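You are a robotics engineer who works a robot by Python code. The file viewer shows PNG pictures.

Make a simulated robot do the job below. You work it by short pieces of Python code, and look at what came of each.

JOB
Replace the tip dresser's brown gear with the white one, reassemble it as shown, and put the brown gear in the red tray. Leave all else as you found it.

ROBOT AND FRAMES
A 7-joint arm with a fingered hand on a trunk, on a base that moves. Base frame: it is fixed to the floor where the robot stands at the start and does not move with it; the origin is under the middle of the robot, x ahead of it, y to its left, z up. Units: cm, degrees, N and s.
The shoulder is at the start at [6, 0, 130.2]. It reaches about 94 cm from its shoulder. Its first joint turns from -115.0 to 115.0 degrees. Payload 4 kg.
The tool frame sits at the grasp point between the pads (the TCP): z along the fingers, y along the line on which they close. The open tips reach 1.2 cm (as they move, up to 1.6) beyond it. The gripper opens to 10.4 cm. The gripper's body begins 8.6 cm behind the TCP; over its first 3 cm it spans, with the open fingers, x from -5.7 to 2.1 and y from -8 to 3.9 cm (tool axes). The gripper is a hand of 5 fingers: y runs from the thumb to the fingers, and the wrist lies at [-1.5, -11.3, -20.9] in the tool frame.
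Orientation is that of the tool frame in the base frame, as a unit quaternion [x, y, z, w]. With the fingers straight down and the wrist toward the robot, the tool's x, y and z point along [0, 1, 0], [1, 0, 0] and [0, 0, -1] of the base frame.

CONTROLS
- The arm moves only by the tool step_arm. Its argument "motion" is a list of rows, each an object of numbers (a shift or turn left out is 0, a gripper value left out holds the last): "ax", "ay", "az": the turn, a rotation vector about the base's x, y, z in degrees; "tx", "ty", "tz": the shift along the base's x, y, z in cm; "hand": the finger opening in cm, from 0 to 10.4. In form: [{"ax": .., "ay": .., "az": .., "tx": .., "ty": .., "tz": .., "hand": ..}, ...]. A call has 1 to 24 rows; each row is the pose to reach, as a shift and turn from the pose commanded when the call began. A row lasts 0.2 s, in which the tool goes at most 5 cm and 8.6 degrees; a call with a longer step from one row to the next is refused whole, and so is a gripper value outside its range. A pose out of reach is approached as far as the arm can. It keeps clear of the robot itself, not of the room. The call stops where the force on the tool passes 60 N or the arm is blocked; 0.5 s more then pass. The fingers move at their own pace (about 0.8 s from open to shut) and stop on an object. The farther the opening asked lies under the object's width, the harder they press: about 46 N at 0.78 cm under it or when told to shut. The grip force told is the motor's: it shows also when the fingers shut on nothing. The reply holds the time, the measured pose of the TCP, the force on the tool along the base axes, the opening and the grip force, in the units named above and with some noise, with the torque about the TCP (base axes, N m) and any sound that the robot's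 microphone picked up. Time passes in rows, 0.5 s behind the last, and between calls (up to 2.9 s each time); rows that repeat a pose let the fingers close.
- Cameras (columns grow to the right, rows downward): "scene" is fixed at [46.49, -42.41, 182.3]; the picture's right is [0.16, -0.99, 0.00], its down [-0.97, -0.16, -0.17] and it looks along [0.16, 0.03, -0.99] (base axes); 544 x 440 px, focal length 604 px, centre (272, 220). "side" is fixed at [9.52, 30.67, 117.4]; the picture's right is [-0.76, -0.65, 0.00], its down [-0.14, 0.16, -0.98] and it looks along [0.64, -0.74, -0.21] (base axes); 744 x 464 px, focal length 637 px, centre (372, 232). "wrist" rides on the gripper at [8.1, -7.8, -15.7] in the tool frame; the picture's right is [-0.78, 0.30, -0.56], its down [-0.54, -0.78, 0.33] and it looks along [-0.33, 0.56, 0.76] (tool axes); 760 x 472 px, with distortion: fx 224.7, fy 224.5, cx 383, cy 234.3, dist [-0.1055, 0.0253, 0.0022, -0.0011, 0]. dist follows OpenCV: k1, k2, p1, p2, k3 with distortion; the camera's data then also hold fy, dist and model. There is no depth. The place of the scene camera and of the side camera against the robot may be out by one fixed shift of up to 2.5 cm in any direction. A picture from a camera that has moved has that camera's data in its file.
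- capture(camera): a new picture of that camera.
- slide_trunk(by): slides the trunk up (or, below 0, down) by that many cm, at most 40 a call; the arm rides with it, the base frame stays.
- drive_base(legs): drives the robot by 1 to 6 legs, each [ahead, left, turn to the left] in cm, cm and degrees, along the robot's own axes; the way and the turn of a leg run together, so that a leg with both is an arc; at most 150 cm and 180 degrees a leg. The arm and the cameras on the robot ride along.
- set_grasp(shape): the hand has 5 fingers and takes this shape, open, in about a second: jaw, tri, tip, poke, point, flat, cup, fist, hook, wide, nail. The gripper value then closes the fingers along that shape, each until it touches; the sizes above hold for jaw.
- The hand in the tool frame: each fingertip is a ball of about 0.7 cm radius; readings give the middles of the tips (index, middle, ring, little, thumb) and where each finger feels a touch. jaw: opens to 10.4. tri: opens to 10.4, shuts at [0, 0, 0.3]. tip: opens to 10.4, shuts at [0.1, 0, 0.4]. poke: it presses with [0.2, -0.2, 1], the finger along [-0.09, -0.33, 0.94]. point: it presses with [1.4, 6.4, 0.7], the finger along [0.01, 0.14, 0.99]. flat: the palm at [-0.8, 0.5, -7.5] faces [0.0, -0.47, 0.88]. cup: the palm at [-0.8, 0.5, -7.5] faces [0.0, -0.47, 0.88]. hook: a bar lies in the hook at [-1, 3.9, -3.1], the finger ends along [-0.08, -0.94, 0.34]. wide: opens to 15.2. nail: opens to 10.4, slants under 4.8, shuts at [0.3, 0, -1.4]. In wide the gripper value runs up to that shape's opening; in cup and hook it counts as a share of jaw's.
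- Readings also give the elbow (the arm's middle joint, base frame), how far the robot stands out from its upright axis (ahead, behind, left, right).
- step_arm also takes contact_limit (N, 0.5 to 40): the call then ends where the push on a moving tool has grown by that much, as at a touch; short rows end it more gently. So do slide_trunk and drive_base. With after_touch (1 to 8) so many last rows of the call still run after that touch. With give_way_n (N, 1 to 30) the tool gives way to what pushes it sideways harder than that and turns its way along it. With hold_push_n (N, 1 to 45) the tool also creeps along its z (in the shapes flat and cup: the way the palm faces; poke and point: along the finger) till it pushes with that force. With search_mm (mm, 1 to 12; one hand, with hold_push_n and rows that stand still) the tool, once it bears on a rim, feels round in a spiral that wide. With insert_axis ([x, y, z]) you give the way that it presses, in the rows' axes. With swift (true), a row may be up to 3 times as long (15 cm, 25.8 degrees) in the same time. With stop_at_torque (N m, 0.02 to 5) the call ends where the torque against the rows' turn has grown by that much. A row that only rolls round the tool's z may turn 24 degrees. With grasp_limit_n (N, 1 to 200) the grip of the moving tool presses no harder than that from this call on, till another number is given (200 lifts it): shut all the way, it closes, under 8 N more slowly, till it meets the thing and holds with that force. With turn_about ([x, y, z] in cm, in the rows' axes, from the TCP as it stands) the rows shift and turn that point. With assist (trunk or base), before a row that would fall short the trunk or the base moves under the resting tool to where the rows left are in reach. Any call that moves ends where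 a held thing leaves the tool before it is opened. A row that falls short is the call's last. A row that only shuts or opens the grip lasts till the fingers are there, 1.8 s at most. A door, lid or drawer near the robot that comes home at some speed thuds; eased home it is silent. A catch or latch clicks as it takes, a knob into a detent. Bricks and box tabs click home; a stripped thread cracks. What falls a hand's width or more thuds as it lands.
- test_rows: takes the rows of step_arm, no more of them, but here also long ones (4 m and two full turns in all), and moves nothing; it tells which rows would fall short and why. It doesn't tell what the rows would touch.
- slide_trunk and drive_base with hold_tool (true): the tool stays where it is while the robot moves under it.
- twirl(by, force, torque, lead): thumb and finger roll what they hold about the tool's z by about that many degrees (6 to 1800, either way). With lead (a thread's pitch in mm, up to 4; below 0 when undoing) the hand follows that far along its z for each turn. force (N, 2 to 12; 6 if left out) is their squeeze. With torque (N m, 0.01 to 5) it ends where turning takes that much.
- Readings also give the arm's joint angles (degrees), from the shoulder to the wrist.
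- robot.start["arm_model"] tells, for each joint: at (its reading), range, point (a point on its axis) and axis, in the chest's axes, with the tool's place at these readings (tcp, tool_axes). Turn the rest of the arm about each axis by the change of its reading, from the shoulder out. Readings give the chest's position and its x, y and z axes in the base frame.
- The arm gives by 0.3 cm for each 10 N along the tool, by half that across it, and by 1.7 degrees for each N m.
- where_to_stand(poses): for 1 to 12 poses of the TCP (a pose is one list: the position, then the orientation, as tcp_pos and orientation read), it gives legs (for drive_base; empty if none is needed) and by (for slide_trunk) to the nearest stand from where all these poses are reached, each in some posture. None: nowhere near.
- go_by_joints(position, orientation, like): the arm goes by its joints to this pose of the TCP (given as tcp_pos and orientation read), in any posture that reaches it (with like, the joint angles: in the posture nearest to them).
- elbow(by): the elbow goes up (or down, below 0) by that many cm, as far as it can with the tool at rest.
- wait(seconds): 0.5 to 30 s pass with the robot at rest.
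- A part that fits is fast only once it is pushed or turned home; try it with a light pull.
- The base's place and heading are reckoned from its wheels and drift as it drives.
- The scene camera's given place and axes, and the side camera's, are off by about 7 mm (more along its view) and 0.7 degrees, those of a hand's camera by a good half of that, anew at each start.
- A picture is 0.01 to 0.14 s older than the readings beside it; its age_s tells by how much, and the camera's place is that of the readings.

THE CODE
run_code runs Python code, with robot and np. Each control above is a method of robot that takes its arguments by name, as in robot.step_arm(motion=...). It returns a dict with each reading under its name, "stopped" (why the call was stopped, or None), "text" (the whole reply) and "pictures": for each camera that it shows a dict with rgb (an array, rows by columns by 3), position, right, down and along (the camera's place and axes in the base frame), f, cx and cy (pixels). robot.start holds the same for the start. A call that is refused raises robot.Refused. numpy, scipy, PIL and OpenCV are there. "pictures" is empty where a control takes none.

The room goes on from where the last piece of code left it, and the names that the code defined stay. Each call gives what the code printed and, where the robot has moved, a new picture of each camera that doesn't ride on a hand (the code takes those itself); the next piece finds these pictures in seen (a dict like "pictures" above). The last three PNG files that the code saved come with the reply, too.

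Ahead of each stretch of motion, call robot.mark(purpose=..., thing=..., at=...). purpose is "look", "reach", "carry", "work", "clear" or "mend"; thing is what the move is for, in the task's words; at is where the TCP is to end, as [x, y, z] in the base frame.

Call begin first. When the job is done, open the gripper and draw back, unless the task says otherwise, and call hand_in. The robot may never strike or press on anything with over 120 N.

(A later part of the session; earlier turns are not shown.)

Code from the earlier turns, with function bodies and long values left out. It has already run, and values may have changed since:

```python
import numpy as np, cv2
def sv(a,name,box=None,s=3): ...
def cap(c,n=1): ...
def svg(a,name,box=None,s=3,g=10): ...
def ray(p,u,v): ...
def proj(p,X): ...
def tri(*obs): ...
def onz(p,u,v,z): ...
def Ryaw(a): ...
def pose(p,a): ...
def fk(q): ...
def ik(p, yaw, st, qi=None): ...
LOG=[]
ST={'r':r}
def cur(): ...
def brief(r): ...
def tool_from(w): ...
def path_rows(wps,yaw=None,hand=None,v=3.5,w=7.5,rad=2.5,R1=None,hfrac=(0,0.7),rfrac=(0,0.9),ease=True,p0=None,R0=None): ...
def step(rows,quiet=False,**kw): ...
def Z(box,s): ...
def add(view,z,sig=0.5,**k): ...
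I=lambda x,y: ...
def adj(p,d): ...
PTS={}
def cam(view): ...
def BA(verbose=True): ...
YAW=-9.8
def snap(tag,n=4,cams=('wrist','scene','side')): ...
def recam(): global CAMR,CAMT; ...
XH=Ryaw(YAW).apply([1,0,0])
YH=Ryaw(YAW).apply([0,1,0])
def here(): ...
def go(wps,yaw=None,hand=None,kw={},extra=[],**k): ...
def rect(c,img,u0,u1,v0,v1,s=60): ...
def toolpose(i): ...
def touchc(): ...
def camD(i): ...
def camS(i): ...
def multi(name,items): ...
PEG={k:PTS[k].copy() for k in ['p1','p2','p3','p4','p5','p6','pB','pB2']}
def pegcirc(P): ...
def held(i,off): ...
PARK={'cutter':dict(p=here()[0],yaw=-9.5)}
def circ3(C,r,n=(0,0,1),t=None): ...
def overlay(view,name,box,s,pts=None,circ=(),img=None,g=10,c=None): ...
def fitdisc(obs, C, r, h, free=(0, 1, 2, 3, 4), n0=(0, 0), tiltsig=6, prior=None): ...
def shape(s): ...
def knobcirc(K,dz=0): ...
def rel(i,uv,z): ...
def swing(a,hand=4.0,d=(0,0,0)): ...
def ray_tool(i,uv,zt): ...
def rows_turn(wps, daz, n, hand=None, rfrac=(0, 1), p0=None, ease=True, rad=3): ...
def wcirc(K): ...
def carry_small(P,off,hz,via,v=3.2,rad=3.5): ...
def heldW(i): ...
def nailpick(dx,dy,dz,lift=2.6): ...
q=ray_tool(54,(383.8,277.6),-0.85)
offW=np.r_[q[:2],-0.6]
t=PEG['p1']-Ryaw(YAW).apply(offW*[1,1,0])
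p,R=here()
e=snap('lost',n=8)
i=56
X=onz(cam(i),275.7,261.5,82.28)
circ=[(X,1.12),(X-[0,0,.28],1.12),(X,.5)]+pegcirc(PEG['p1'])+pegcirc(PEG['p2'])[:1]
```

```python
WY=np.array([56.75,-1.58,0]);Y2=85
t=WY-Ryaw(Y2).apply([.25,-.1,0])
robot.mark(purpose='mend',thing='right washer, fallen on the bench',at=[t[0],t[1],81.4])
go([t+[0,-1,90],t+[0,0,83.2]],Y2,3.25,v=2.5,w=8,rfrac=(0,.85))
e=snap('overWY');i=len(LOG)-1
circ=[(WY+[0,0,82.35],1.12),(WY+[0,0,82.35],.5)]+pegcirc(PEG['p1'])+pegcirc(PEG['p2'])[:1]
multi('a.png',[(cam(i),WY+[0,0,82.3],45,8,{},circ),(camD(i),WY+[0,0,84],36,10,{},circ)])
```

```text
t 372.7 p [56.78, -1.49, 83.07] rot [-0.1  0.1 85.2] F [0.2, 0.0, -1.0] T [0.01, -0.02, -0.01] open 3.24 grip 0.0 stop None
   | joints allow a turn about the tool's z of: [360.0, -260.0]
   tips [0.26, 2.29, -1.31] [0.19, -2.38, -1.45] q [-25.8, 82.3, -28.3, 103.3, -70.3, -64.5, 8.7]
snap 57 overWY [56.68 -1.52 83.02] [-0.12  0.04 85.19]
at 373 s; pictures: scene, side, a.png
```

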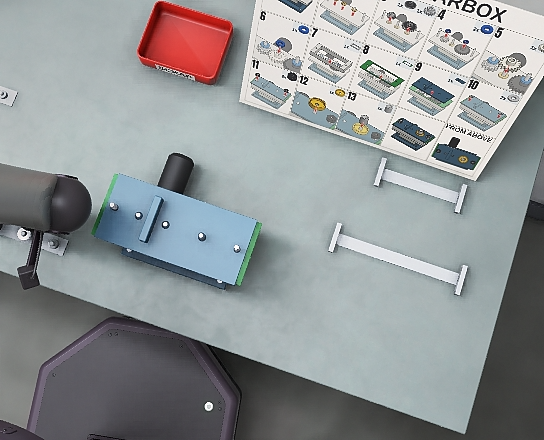

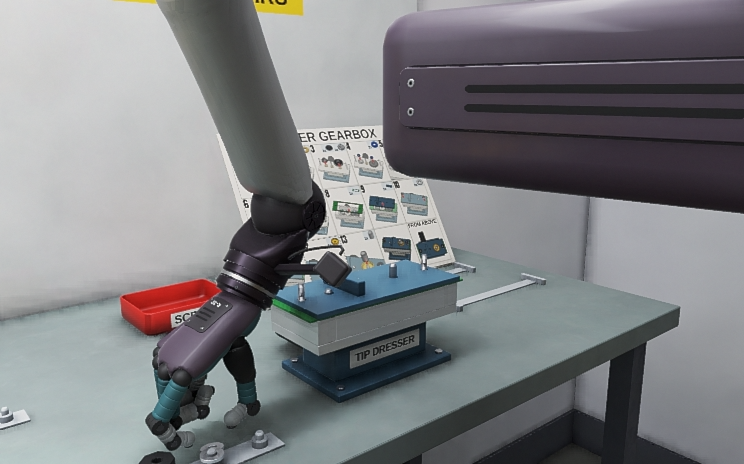

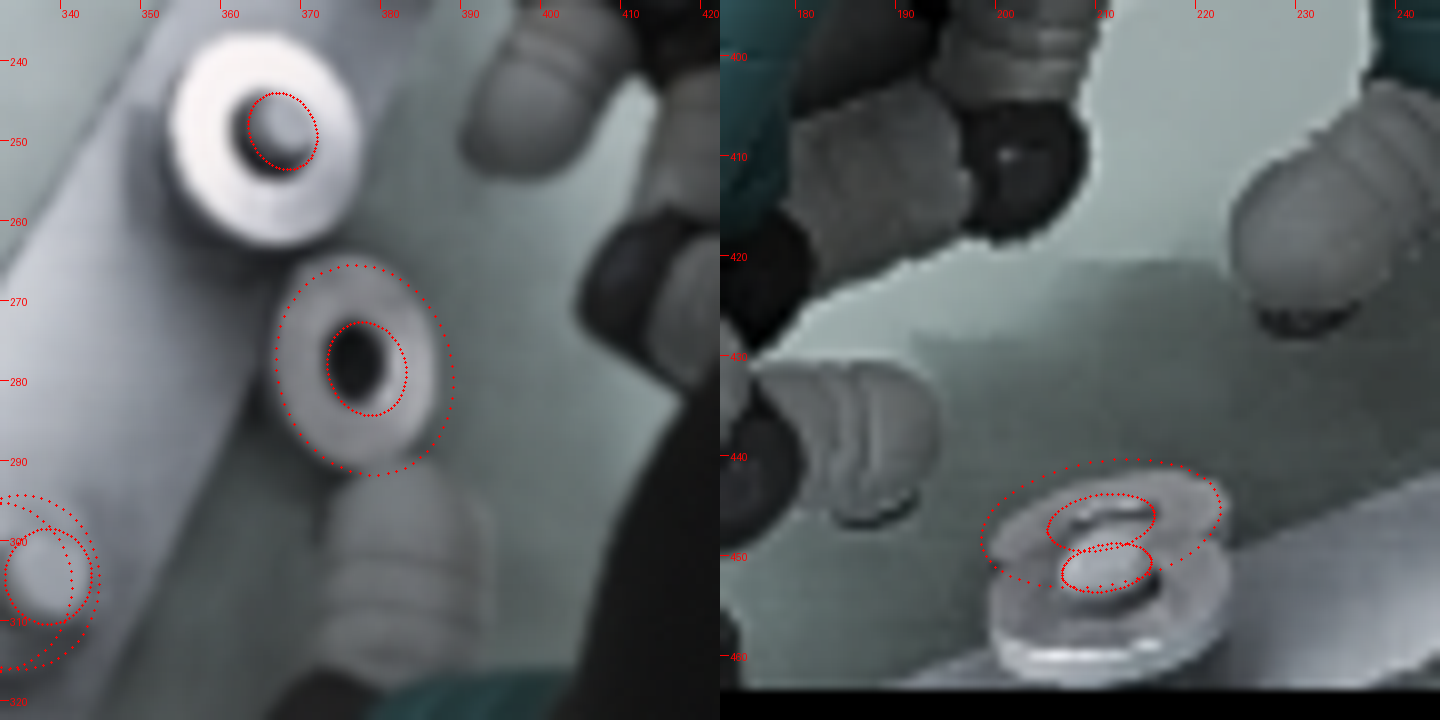

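```python
X,q=rel(57,(377,277.8),82.38);print(X,q)
p,R=toolpose(57);d=R.apply([q[0]-.25,q[1]+.12,0]);print(d)
step([dict(tx=d[0],ty=d[1],tz=-z_) for z_ in (.4,.9,1.3)],contact_limit=3)
r=step([{}]*7,hold_push_n=3)
e=snap('WYdown');i=len(LOG)-1
multi('a.png',[(cam(i),WY+[0,0,82.3],45,8,{},[]),(camD(i),WY+[0,0,83],36,10,{},[])])
```

```text
[56.58 -1.59 82.38] [ 0.1  -0.07  0.64]
[0.16 0.04 0.  ]
t 374.0 p [56.83, -1.55, 81.8] rot [-0.1  0.1 85.2] F [0.5, 0.4, -0.9] T [0.02, 0.04, 0.0] open 3.24 grip 0.1 stop None
   | joints allow a turn about the tool's z of: [360.0, -260.0]
   tips [0.26, 2.29, -1.31] [0.19, -2.38, -1.45] q [-25.3, 84.1, -27.7, 101.4, -69.8, -64.1, 8.5]
t 375.8 p [56.92, -1.42, 81.32] rot [ 0.   0.  85.2] F [0.7, 0.9, 3.2] T [0.08, 0.04, -0.01] open 3.26 grip 0.2 stop None
   | mean force: [0.37, -0.12, 0.43]
   | touch: [[0.62, 1.86, -0.69], -, -, -, -]
   | joints allow a turn about the tool's z of: [360.0, -260.0]
   tips [0.2, 2.24, -1.41] [0.19, -2.38, -1.45] q [-25.0, 84.9, -27.3, 100.6, -69.5, -63.9, 8.4]
snap 58 WYdown [56.87 -1.46 81.26] [-0.    0.01 85.17]
at 376 s; pictures: scene, side, a.png
```

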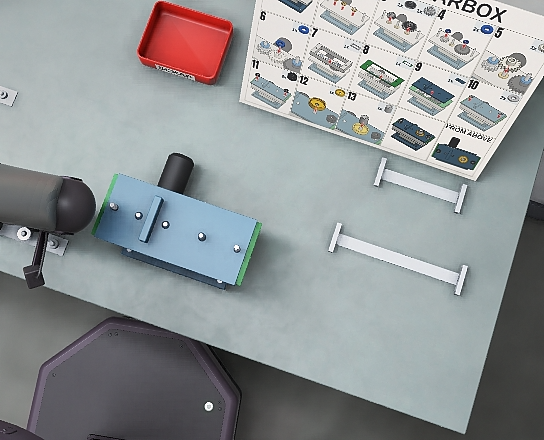

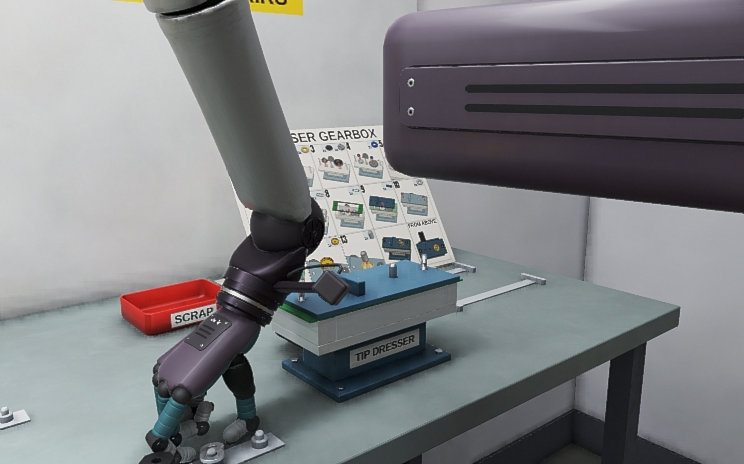

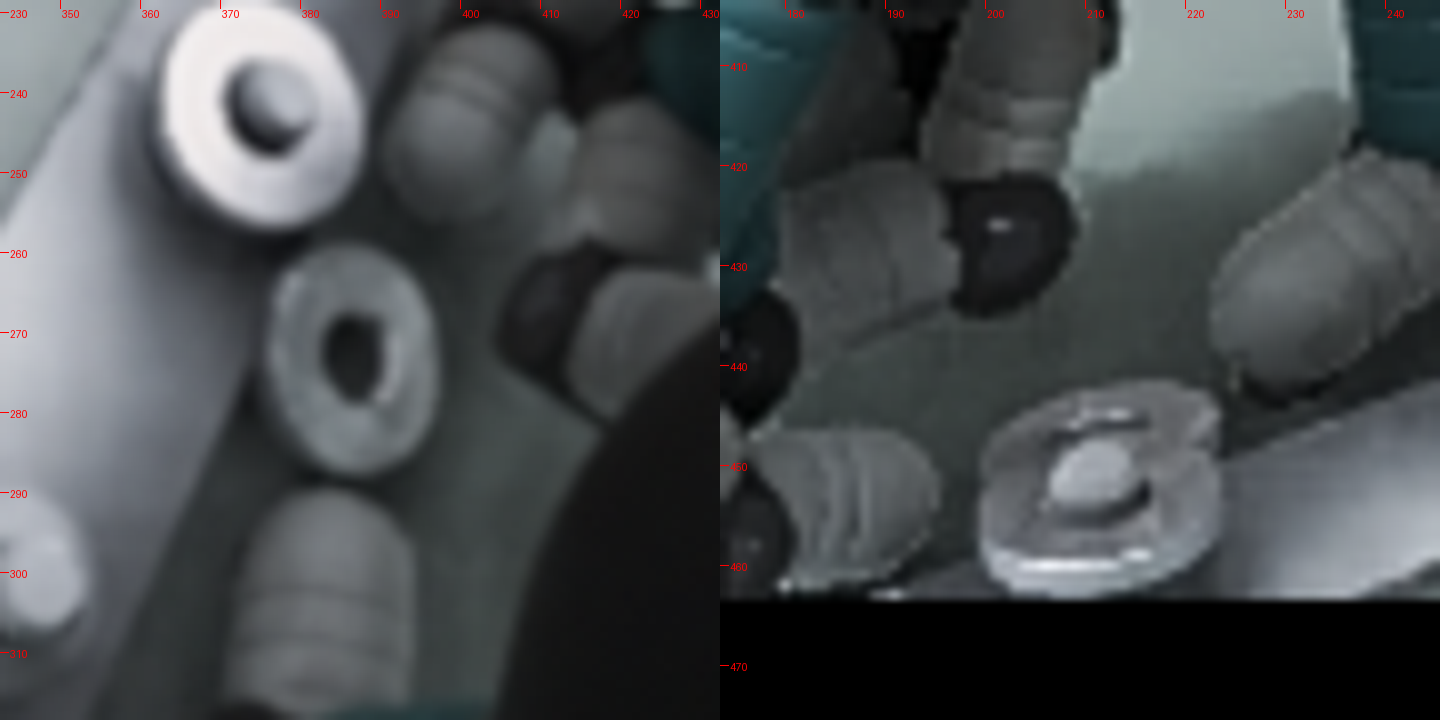

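```python
r=step([dict(hand=0)]+[{}]*6,hold_push_n=3,grasp_limit_n=5)
e=snap('WYshut',cams=('wrist',));i0=len(LOG)-1
r=step([dict(tz=z_,hand=0) for z_ in (.2,.5,.5,.5,.5)],grasp_limit_n=6)
e=snap('WYlift');i=len(LOG)-1
multi('a.png',[(cam(i0),WY+[0,0,82.3],36,10,{},[]),(cam(i),WY+[0,0,82.8],36,10,{},[])])
multi('b.png',[(camD(i),WY+[0,0,83],30,12,{},[])])
```

```text
t 377.8 p [57.03, -1.48, 81.37] rot [-0.1  0.1 85.2] F [0.4, -0.5, 2.4] T [-0.02, 0.0, 0.02] open 1.6 grip 4.7 stop None
   | mean force: [0.25, 0.55, 3.07]
   | touch: [[0.22, 0.93, -0.99], -, -, -, [0.22, -1.12, -1.06]]
   | joints allow a turn about the tool's z of: [360.0, -260.0]
   tips [0.38, 1.53, -1.47] [0.27, -1.66, -1.47] q [-25.0, 84.9, -27.4, 100.6, -69.6, -63.9, 8.4]
snap 59 WYshut [56.89 -1.53 81.26] [-0.05  0.09 85.2 ]
t 378.9 p [57.0, -1.37, 81.51] rot [-0.1  0.1 85.2] F [0.4, 0.6, -0.4] T [0.02, 0.01, 0.01] open 1.53 grip 6.2 stop None
   | mean force: [0.21, 0.26, -0.07]
   | touch: [[0.21, 0.98, -0.86], -, -, -, [0.17, -1.06, -0.83]]
   | joints allow a turn about the tool's z of: [360.0, -260.0]
   tips [0.38, 1.46, -1.35] [0.27, -1.66, -1.47] q [-25.1, 84.4, -27.5, 101.2, -69.7, -64.0, 8.3]
snap 60 WYlift [56.7  -1.47 81.64] [-0.    0.06 85.31]
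at 379 s; pictures: scene, side, a.png, b.png
```

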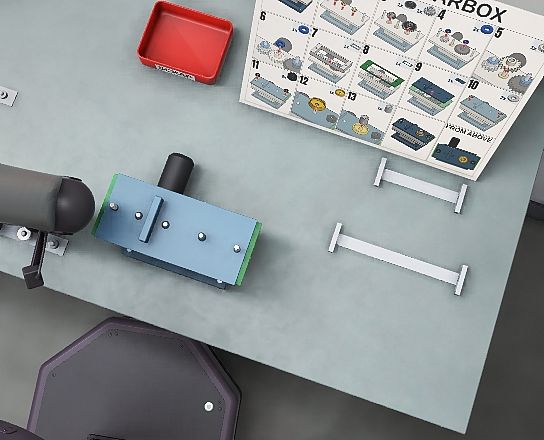

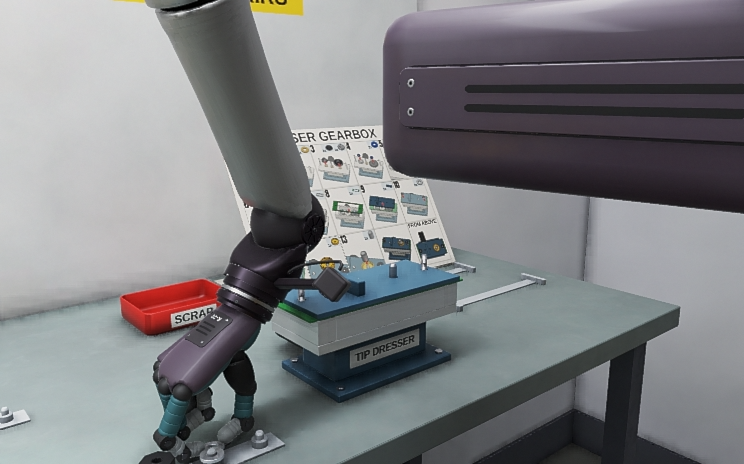

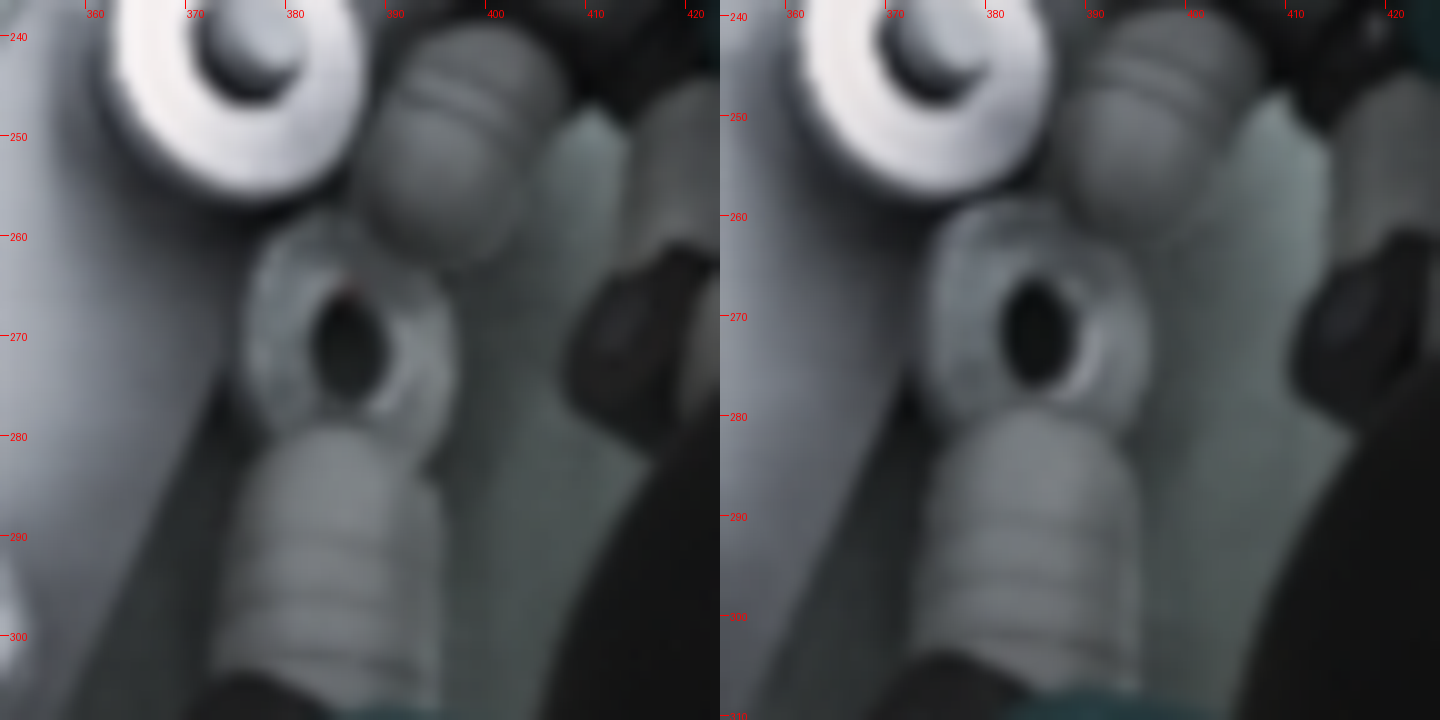

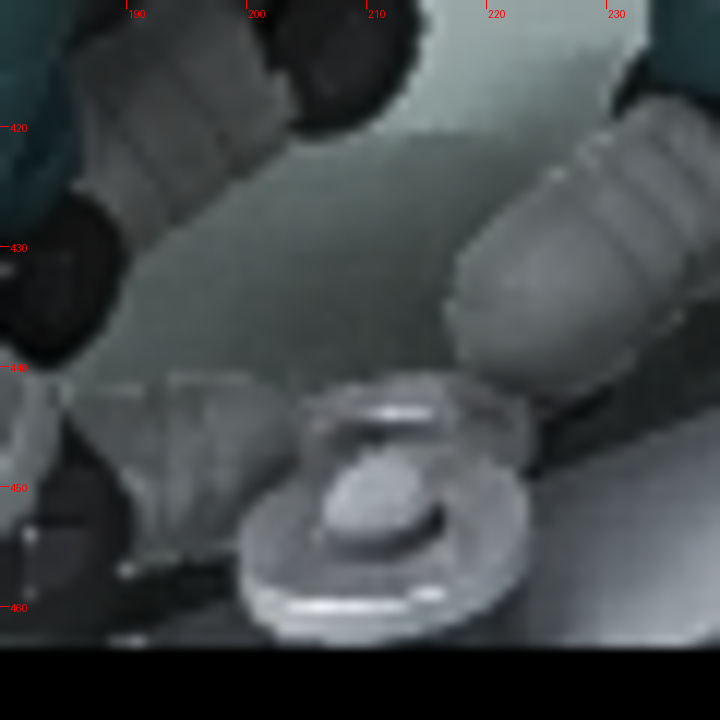

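```python
q=ray_tool(60,(385.3,271.6),-1.05);print(q)
offW=np.r_[q[:2],-0.78]
t=PEG['p1']-Ryaw(YAW).apply(offW*[1,1,0]);t[2]=83.7
p,R=here()
robot.mark(purpose='carry',thing='right washer to a parking peg',at=[t[0],t[1],82.1])
step([dict(tz=z_,tx=.15) for z_ in (.5,1.2,1.9,2.3)],quiet=True)
if not ST['r']['stopped']: go([t],YAW,v=1.0,w=7,rfrac=(0,1))
e=snap('hover1');i=len(LOG)-1
circ=pegcirc(PEG['p1'])+heldW(i)
multi('a.png',[(cam(i),PEG['p1'],36,10,{},circ),(camD(i),PEG['p1']+[0,0,.8],25,14,{},circ)])
print(held(i,offW)-PEG['p1'])
```

```text
[ 0.44 -0.03 -1.05]
t 384.4 p [53.69, -5.44, 83.78] rot [-0.1  0.1 -9.7] F [1.0, 0.4, 0.4] T [0.0, 0.0, -0.01] open 1.45 grip 5.7 stop None
   | touch: [[0.14, 1.02, -0.78], -, -, -, [0.18, -1.12, -0.82]]
   | joints allow a turn about the tool's z of: [320.0, -360.0]
   tips [0.33, 1.4, -1.33] [0.27, -1.66, -1.47] q [-24.5, 78.4, -3.9, 124.4, 19.6, -55.9, 18.7]
snap 61 hover1 [53.62 -5.3  83.76] [-0.07  0.13 -9.7 ]
[0.01 0.18 0.9 ]
at 384 s; pictures: scene, side, a.png
```

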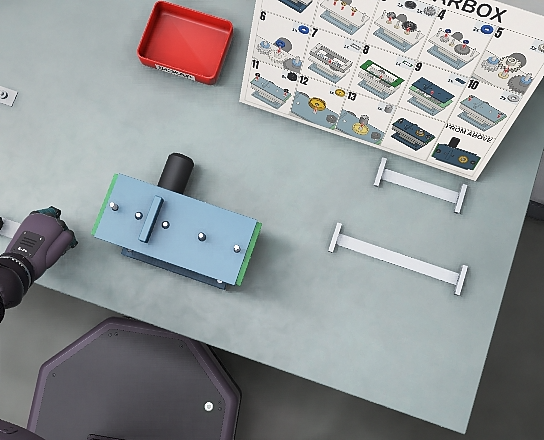

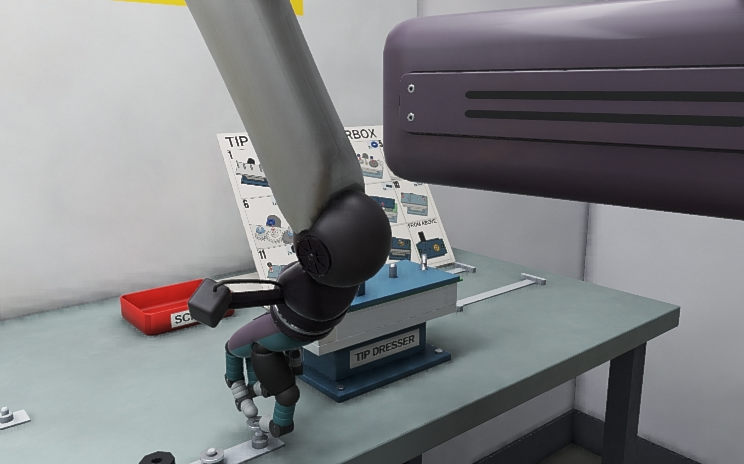

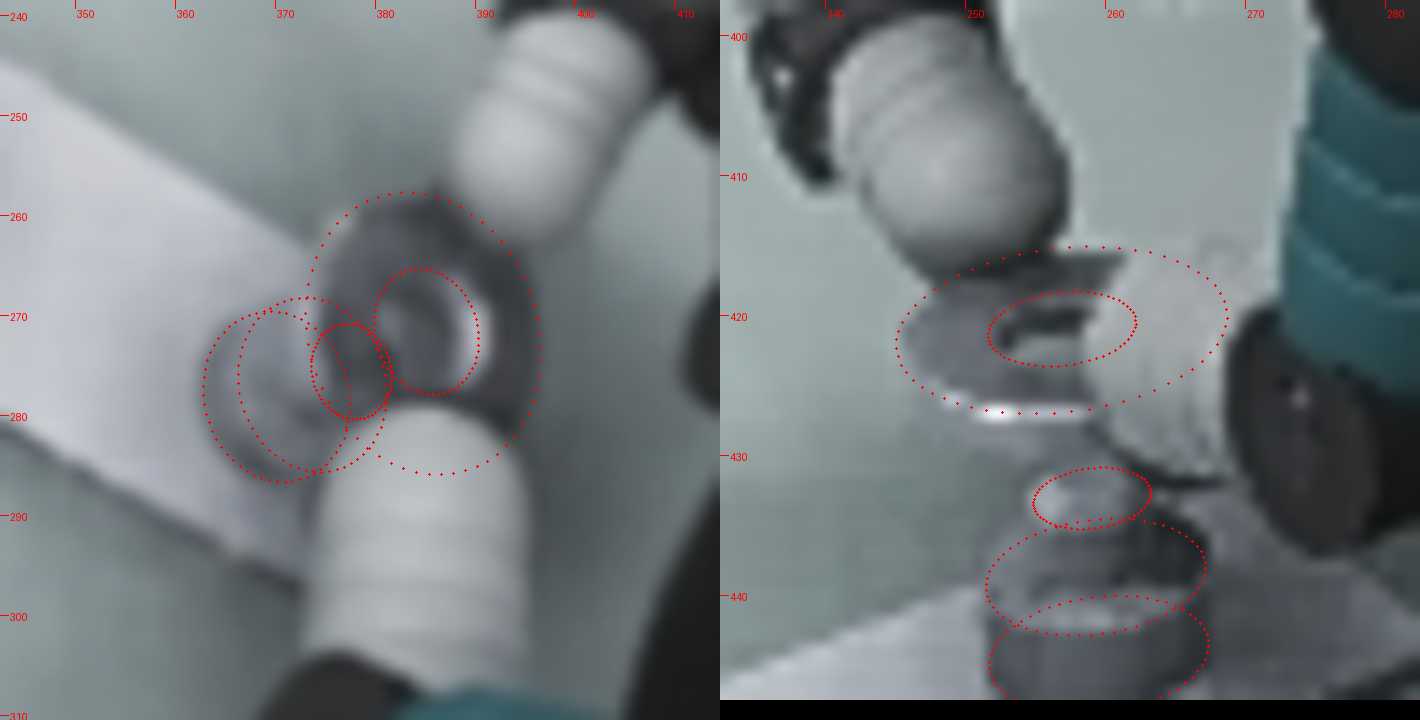

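```python
rows=[dict(ty=-.11,tx=-.02,tz=-z_) for z_ in (.3,.7,1.0,1.25,1.45,1.6)]
r=step(rows,contact_limit=2)
e=snap('seat1');i=len(LOG)-1
circ=pegcirc(PEG['p1'])[:1]
multi('a.png',[(cam(i),PEG['p1'],36,10,{},circ),(camD(i),PEG['p1']+[0,0,.5],25,14,{},circ)])
```

```text
t 386.3 p [53.66, -5.55, 82.44] rot [-0.1  0.1 -9.7] F [-0.5, 1.6, 0.5] T [-0.03, -0.02, 0.01] open 1.44 grip 6.5 stop stopped in row 6: the force on the tool changed by as much as was asked; the commanded pose now lies on the row's line, as far along as the tool got
   | touch: [[0.15, 0.93, -0.82], -, -, -, [0.22, -1.04, -0.79]]
   | joints allow a turn about the tool's z of: [320.0, -360.0]
   | stopped in row 6: the force on the tool changed by as much as was asked; the commanded pose now lies on the row's line, as far along as the tool got
   tips [0.33, 1.4, -1.33] [0.27, -1.66, -1.47] q [-24.2, 81.0, -3.9, 122.5, 19.3, -56.6, 18.8]
snap 62 seat1 [53.66 -5.55 82.39] [-0.15  0.04 -9.67]
at 386 s; pictures: scene, side, a.png
```

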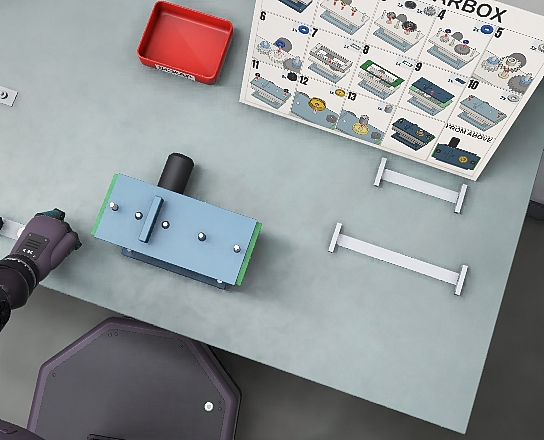

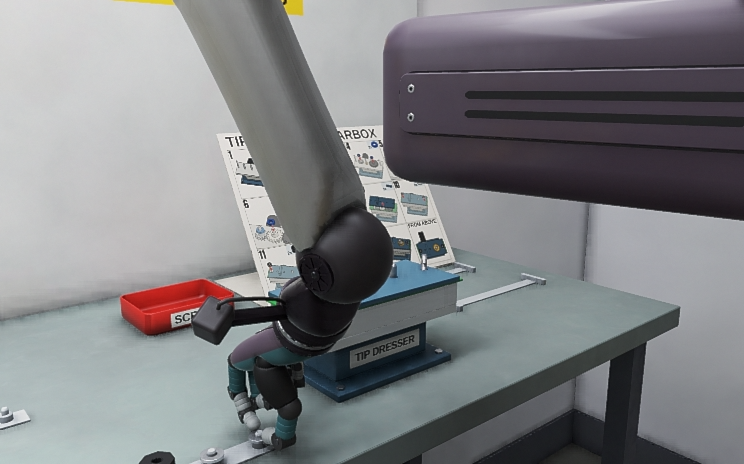

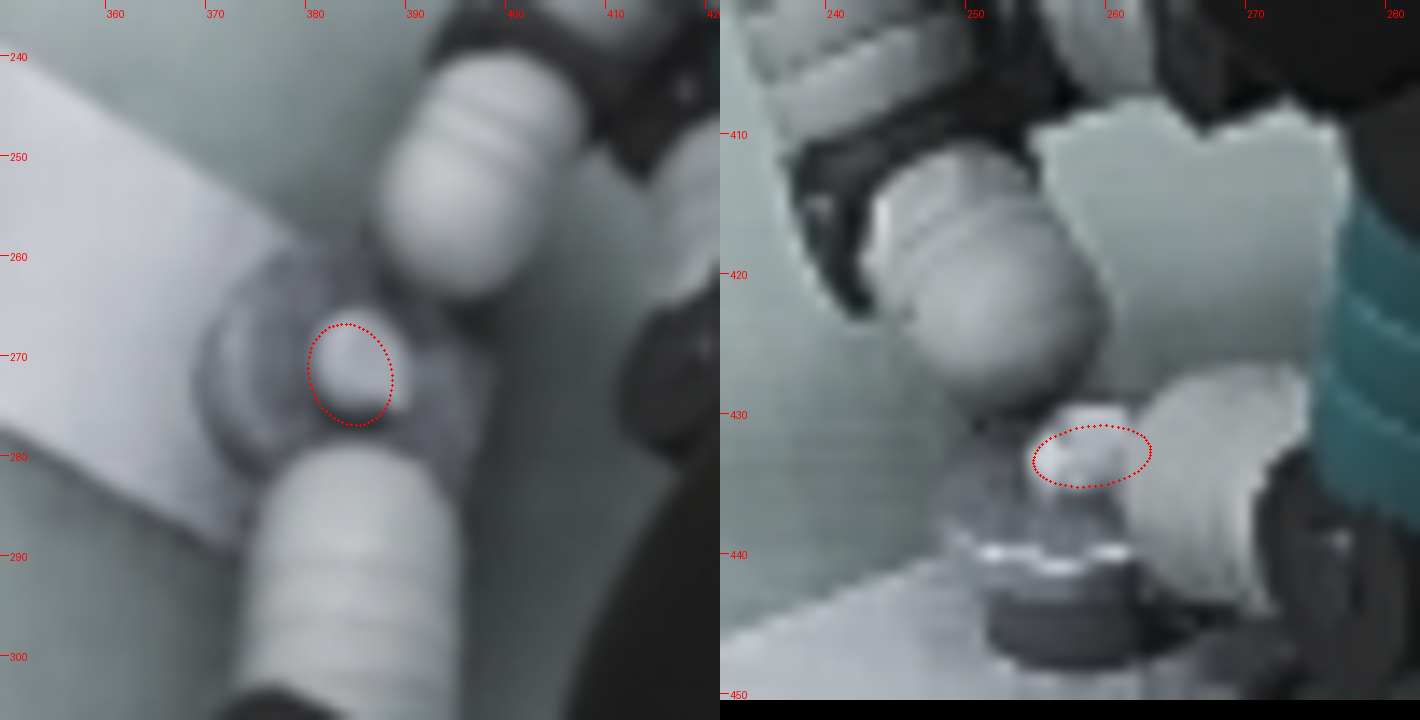

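```python
PARK['washR']=dict(p=here()[0],yaw=YAW)
robot.mark(purpose='clear',thing='right washer on its peg',at=[53.7,-5.5,85])
step([dict(hand=2.6),dict(hand=3.25),dict(tz=.8),dict(tz=2.5)],quiet=True)
snap('WRparked')
CC=np.mean([PTS[k] for k in ('cFL','cBL','cFR','cBR')],0);print(CC)
t=CC+.5*XH;t[2]=0
robot.mark(purpose='reach',thing='blue cover',at=[t[0],t[1],92.85])
p,R=here()
go([p+[0,0,5],[55,-8,98.5],t+[0,0,98.5]],YAW,v=4.2,rad=4)
shape('wide')
go([t+[0,0,95.2]],YAW,12.0,v=1.0,hfrac=(0,.8),extra=[{}])
print(ST['r']['fingertips'])
e=snap('overcover');i=len(LOG)-1
overlay(i,'a.png',(200,130,480,400),5,{k:PTS[k] for k in ('cFL','cBL','cFR','cBR','gFL','gBL','kL','kR','s1','s2','ribF','ribB','bFL','bFR')},g=20)
overlay(None,'b.png',(250,200,470,360),6,c=camD(i))
```

```text
snap 63 WRparked [53.7  -5.39 84.89] [ 0.01  0.01 -9.67]
[ 58.13 -26.1   92.67]
t 391.8 p [57.97, -25.72, 98.61] rot [ -0.1  -0.1 -10.1] F [0.3, -0.8, 0.7] T [0.03, 0.02, 0.01] open 3.2 grip 0.1 stop None
   | joints allow a turn about the tool's z of: [240.0, -330.0]
   tips [0.2, 2.41, -1.26] [0.24, -2.36, -1.42] q [13.2, 47.5, -16.3, 130.3, -29.8, -38.4, 20.1]
t 394.6 p [58.31, -25.54, 95.28] rot [-0.1 -0.4 -9.5] F [-0.3, -0.2, 0.1] T [0.0, -0.04, 0.0] open 12.11 grip 0.1 stop None
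   | joints allow a turn about the tool's z of: [240.0, -320.0]
   tips [0.58, 6.42, -0.05] [0.0, -6.58, -0.23] q [13.0, 54.9, -15.8, 127.5, -26.6, -43.1, 18.1]
[[0.58, 6.42, -0.05], [-1.1, 6.6, 0.04], [-2.61, 6.82, -0.54], [-4.31, 6.35, -2.35], [0.0, -6.58, -0.23]]
snap 64 overcover [ 58.42 -25.52  95.09] [-0.02 -0.35 -9.63]
at 395 s; pictures: scene, side, a.png, b.png
```

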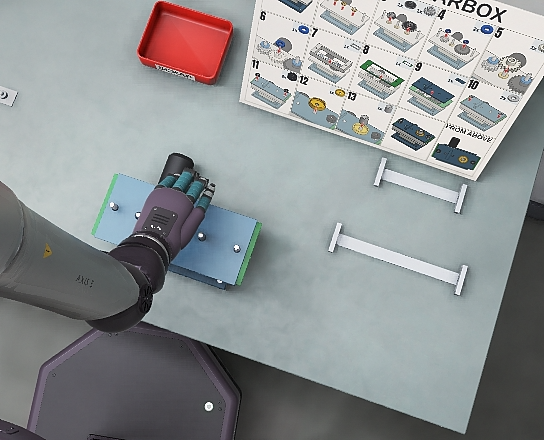

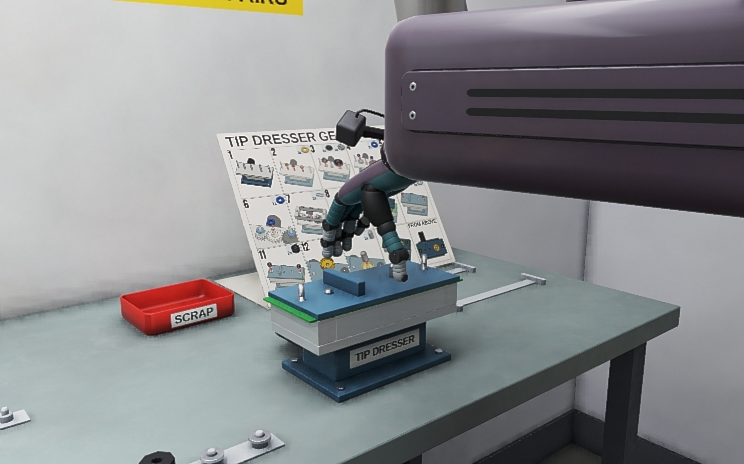

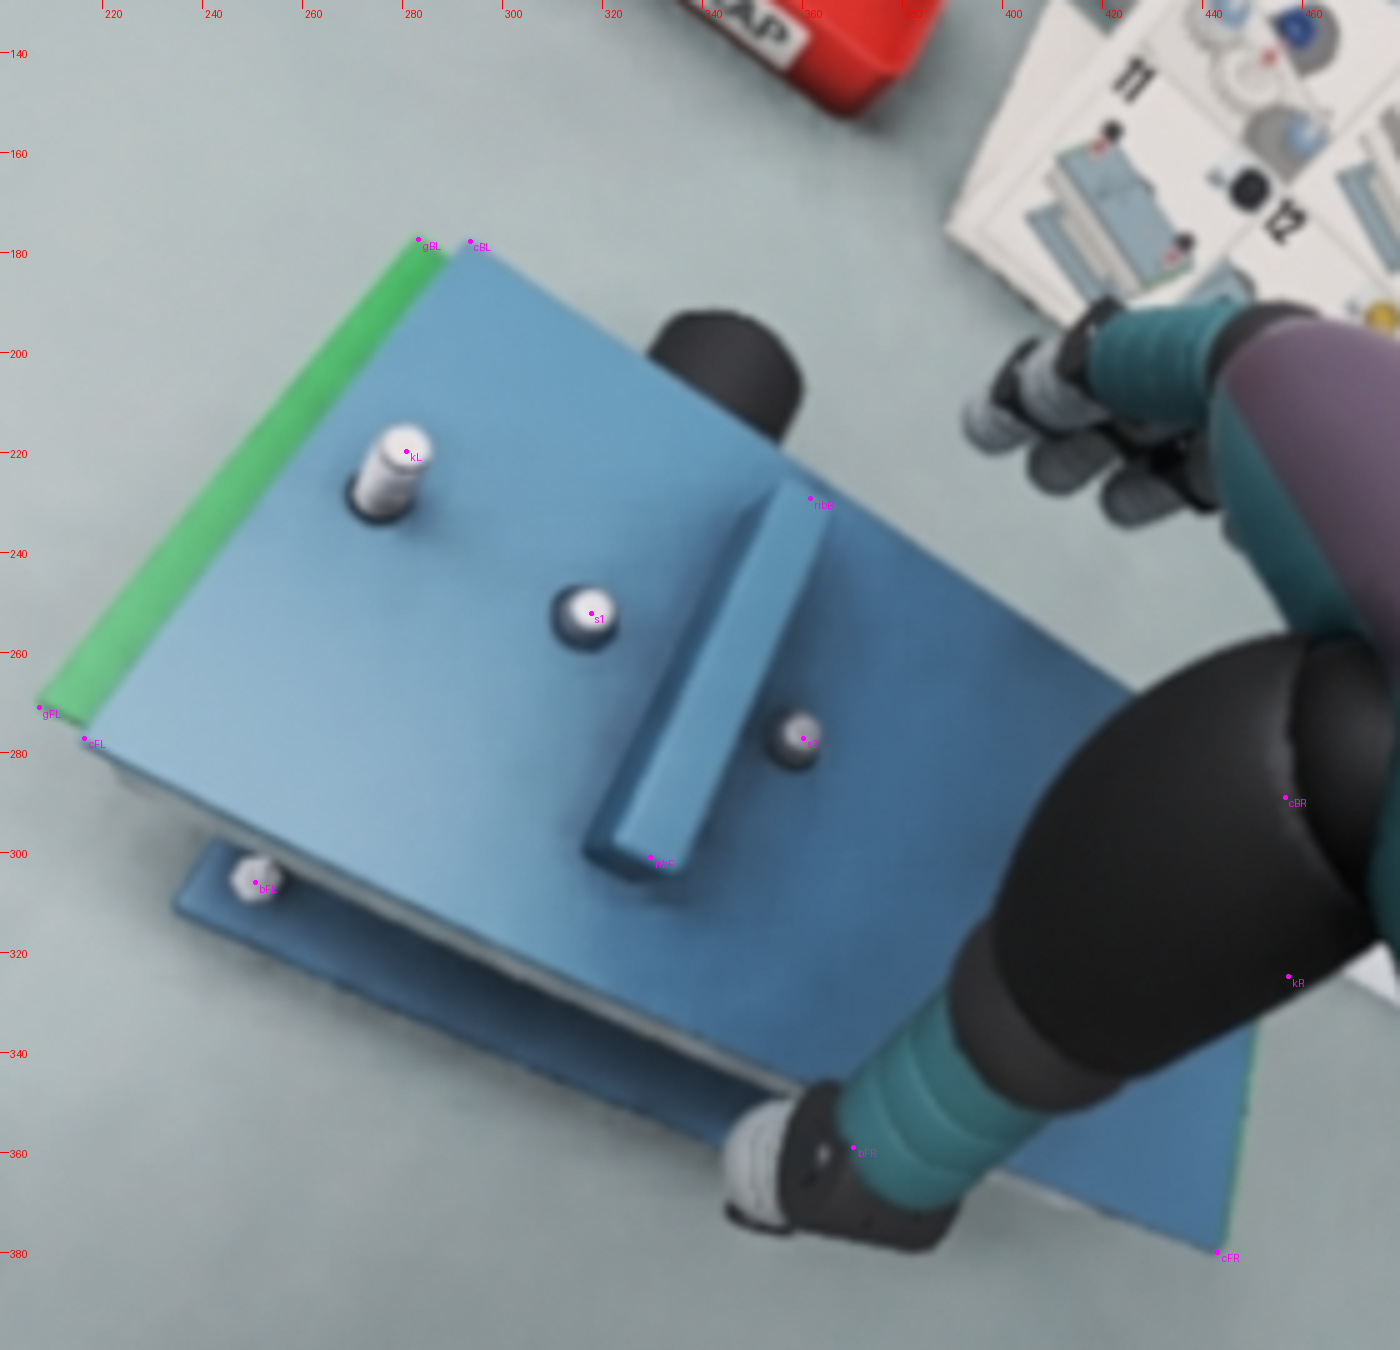

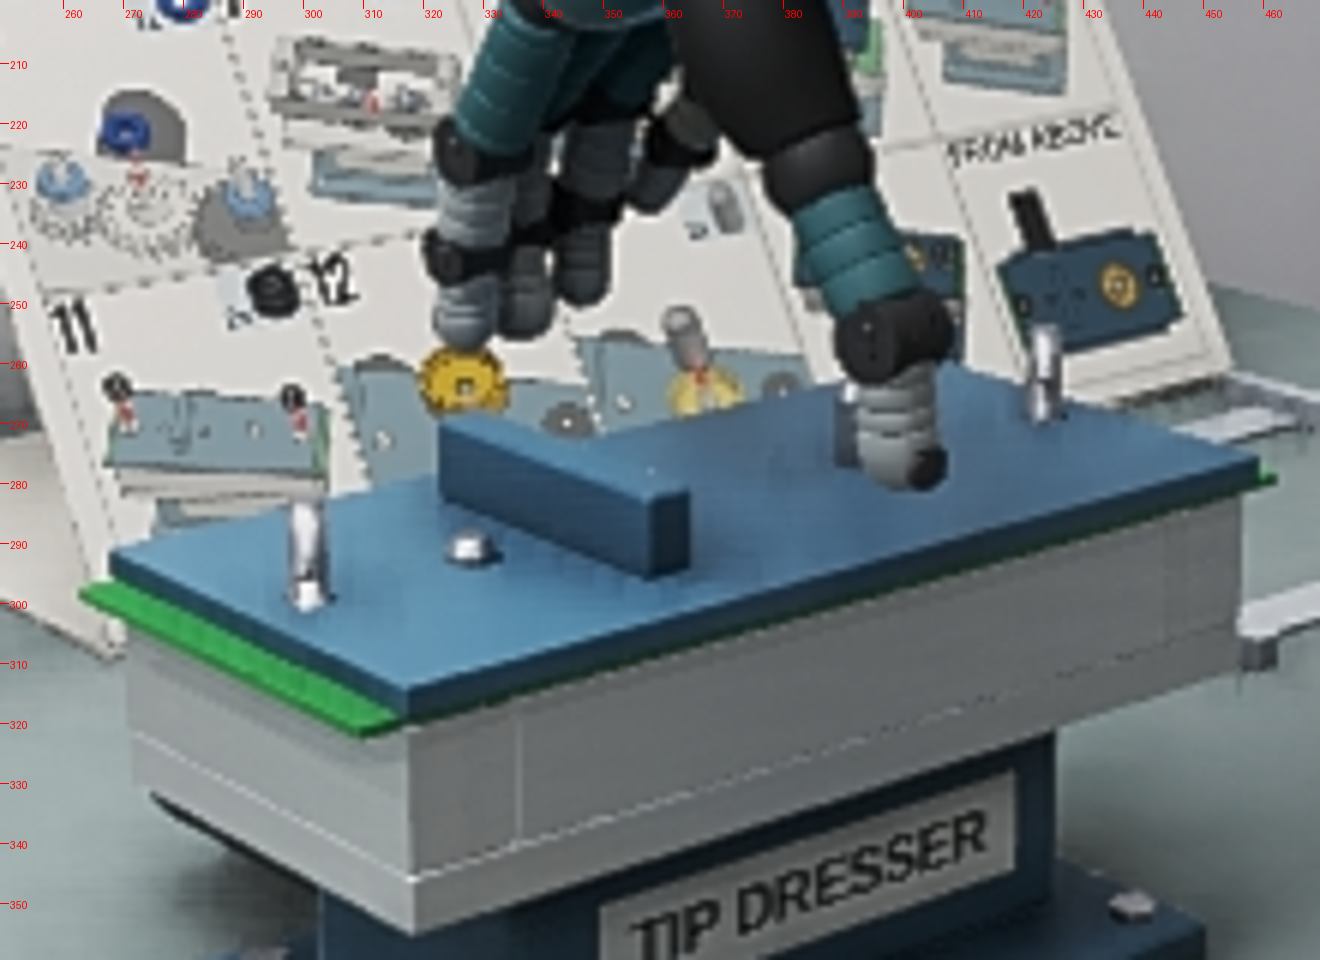

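```python
p,R=toolpose(64);t=CC+.55*XH;d=t-p;print(d)
go([[t[0]+.03,t[1],92.8]],YAW,11.6,v=1.2,extra=[{'hand':9.4},{},{},{}],kw=dict(grasp_limit_n=25))
print(ST['r']['fingertips'])
e=snap('covergrip');i=len(LOG)-1
overlay(i,'a.png',(200,130,480,400),5,{k:PTS[k] for k in ('cFL','cBL','cFR','cBR','gFL','gBL','kL','kR','s1','s2','ribF','ribB','bFL','bFR')},g=20)
overlay(None,'b.png',(300,240,440,330),10,c=camD(i))
```

```text
[-0.19 -0.03 -2.43]
t 397.6 p [58.37, -25.49, 92.92] rot [  0.5   0.3 -10. ] F [2.2, 0.4, 6.1] T [0.09, 0.05, 0.08] open 9.99 grip 24.9 stop None
   | mean force: [1.51, 0.04, 5.52]
   | touch: [[0.65, 4.81, 0.23], [-1.12, 4.77, 0.39], [-2.78, 4.82, 0.17], -, [-0.03, -5.45, 0.24]]
   | joints allow a turn about the tool's z of: [70.0, -320.0]
   tips [0.54, 5.39, 0.43] [0.0, -5.73, 0.23] q [13.3, 59.2, -15.1, 125.2, -25.2, -44.2, 17.9]
[[0.54, 5.39, 0.43], [-1.16, 5.24, 0.44], [-2.72, 5.45, -0.01], [-4.27, 4.84, -1.52], [0.0, -5.73, 0.23]]
snap 65 covergrip [ 58.51 -25.61  92.81] [  0.42   0.16 -10.05]
at 398 s; pictures: scene, side, a.png, b.png
```

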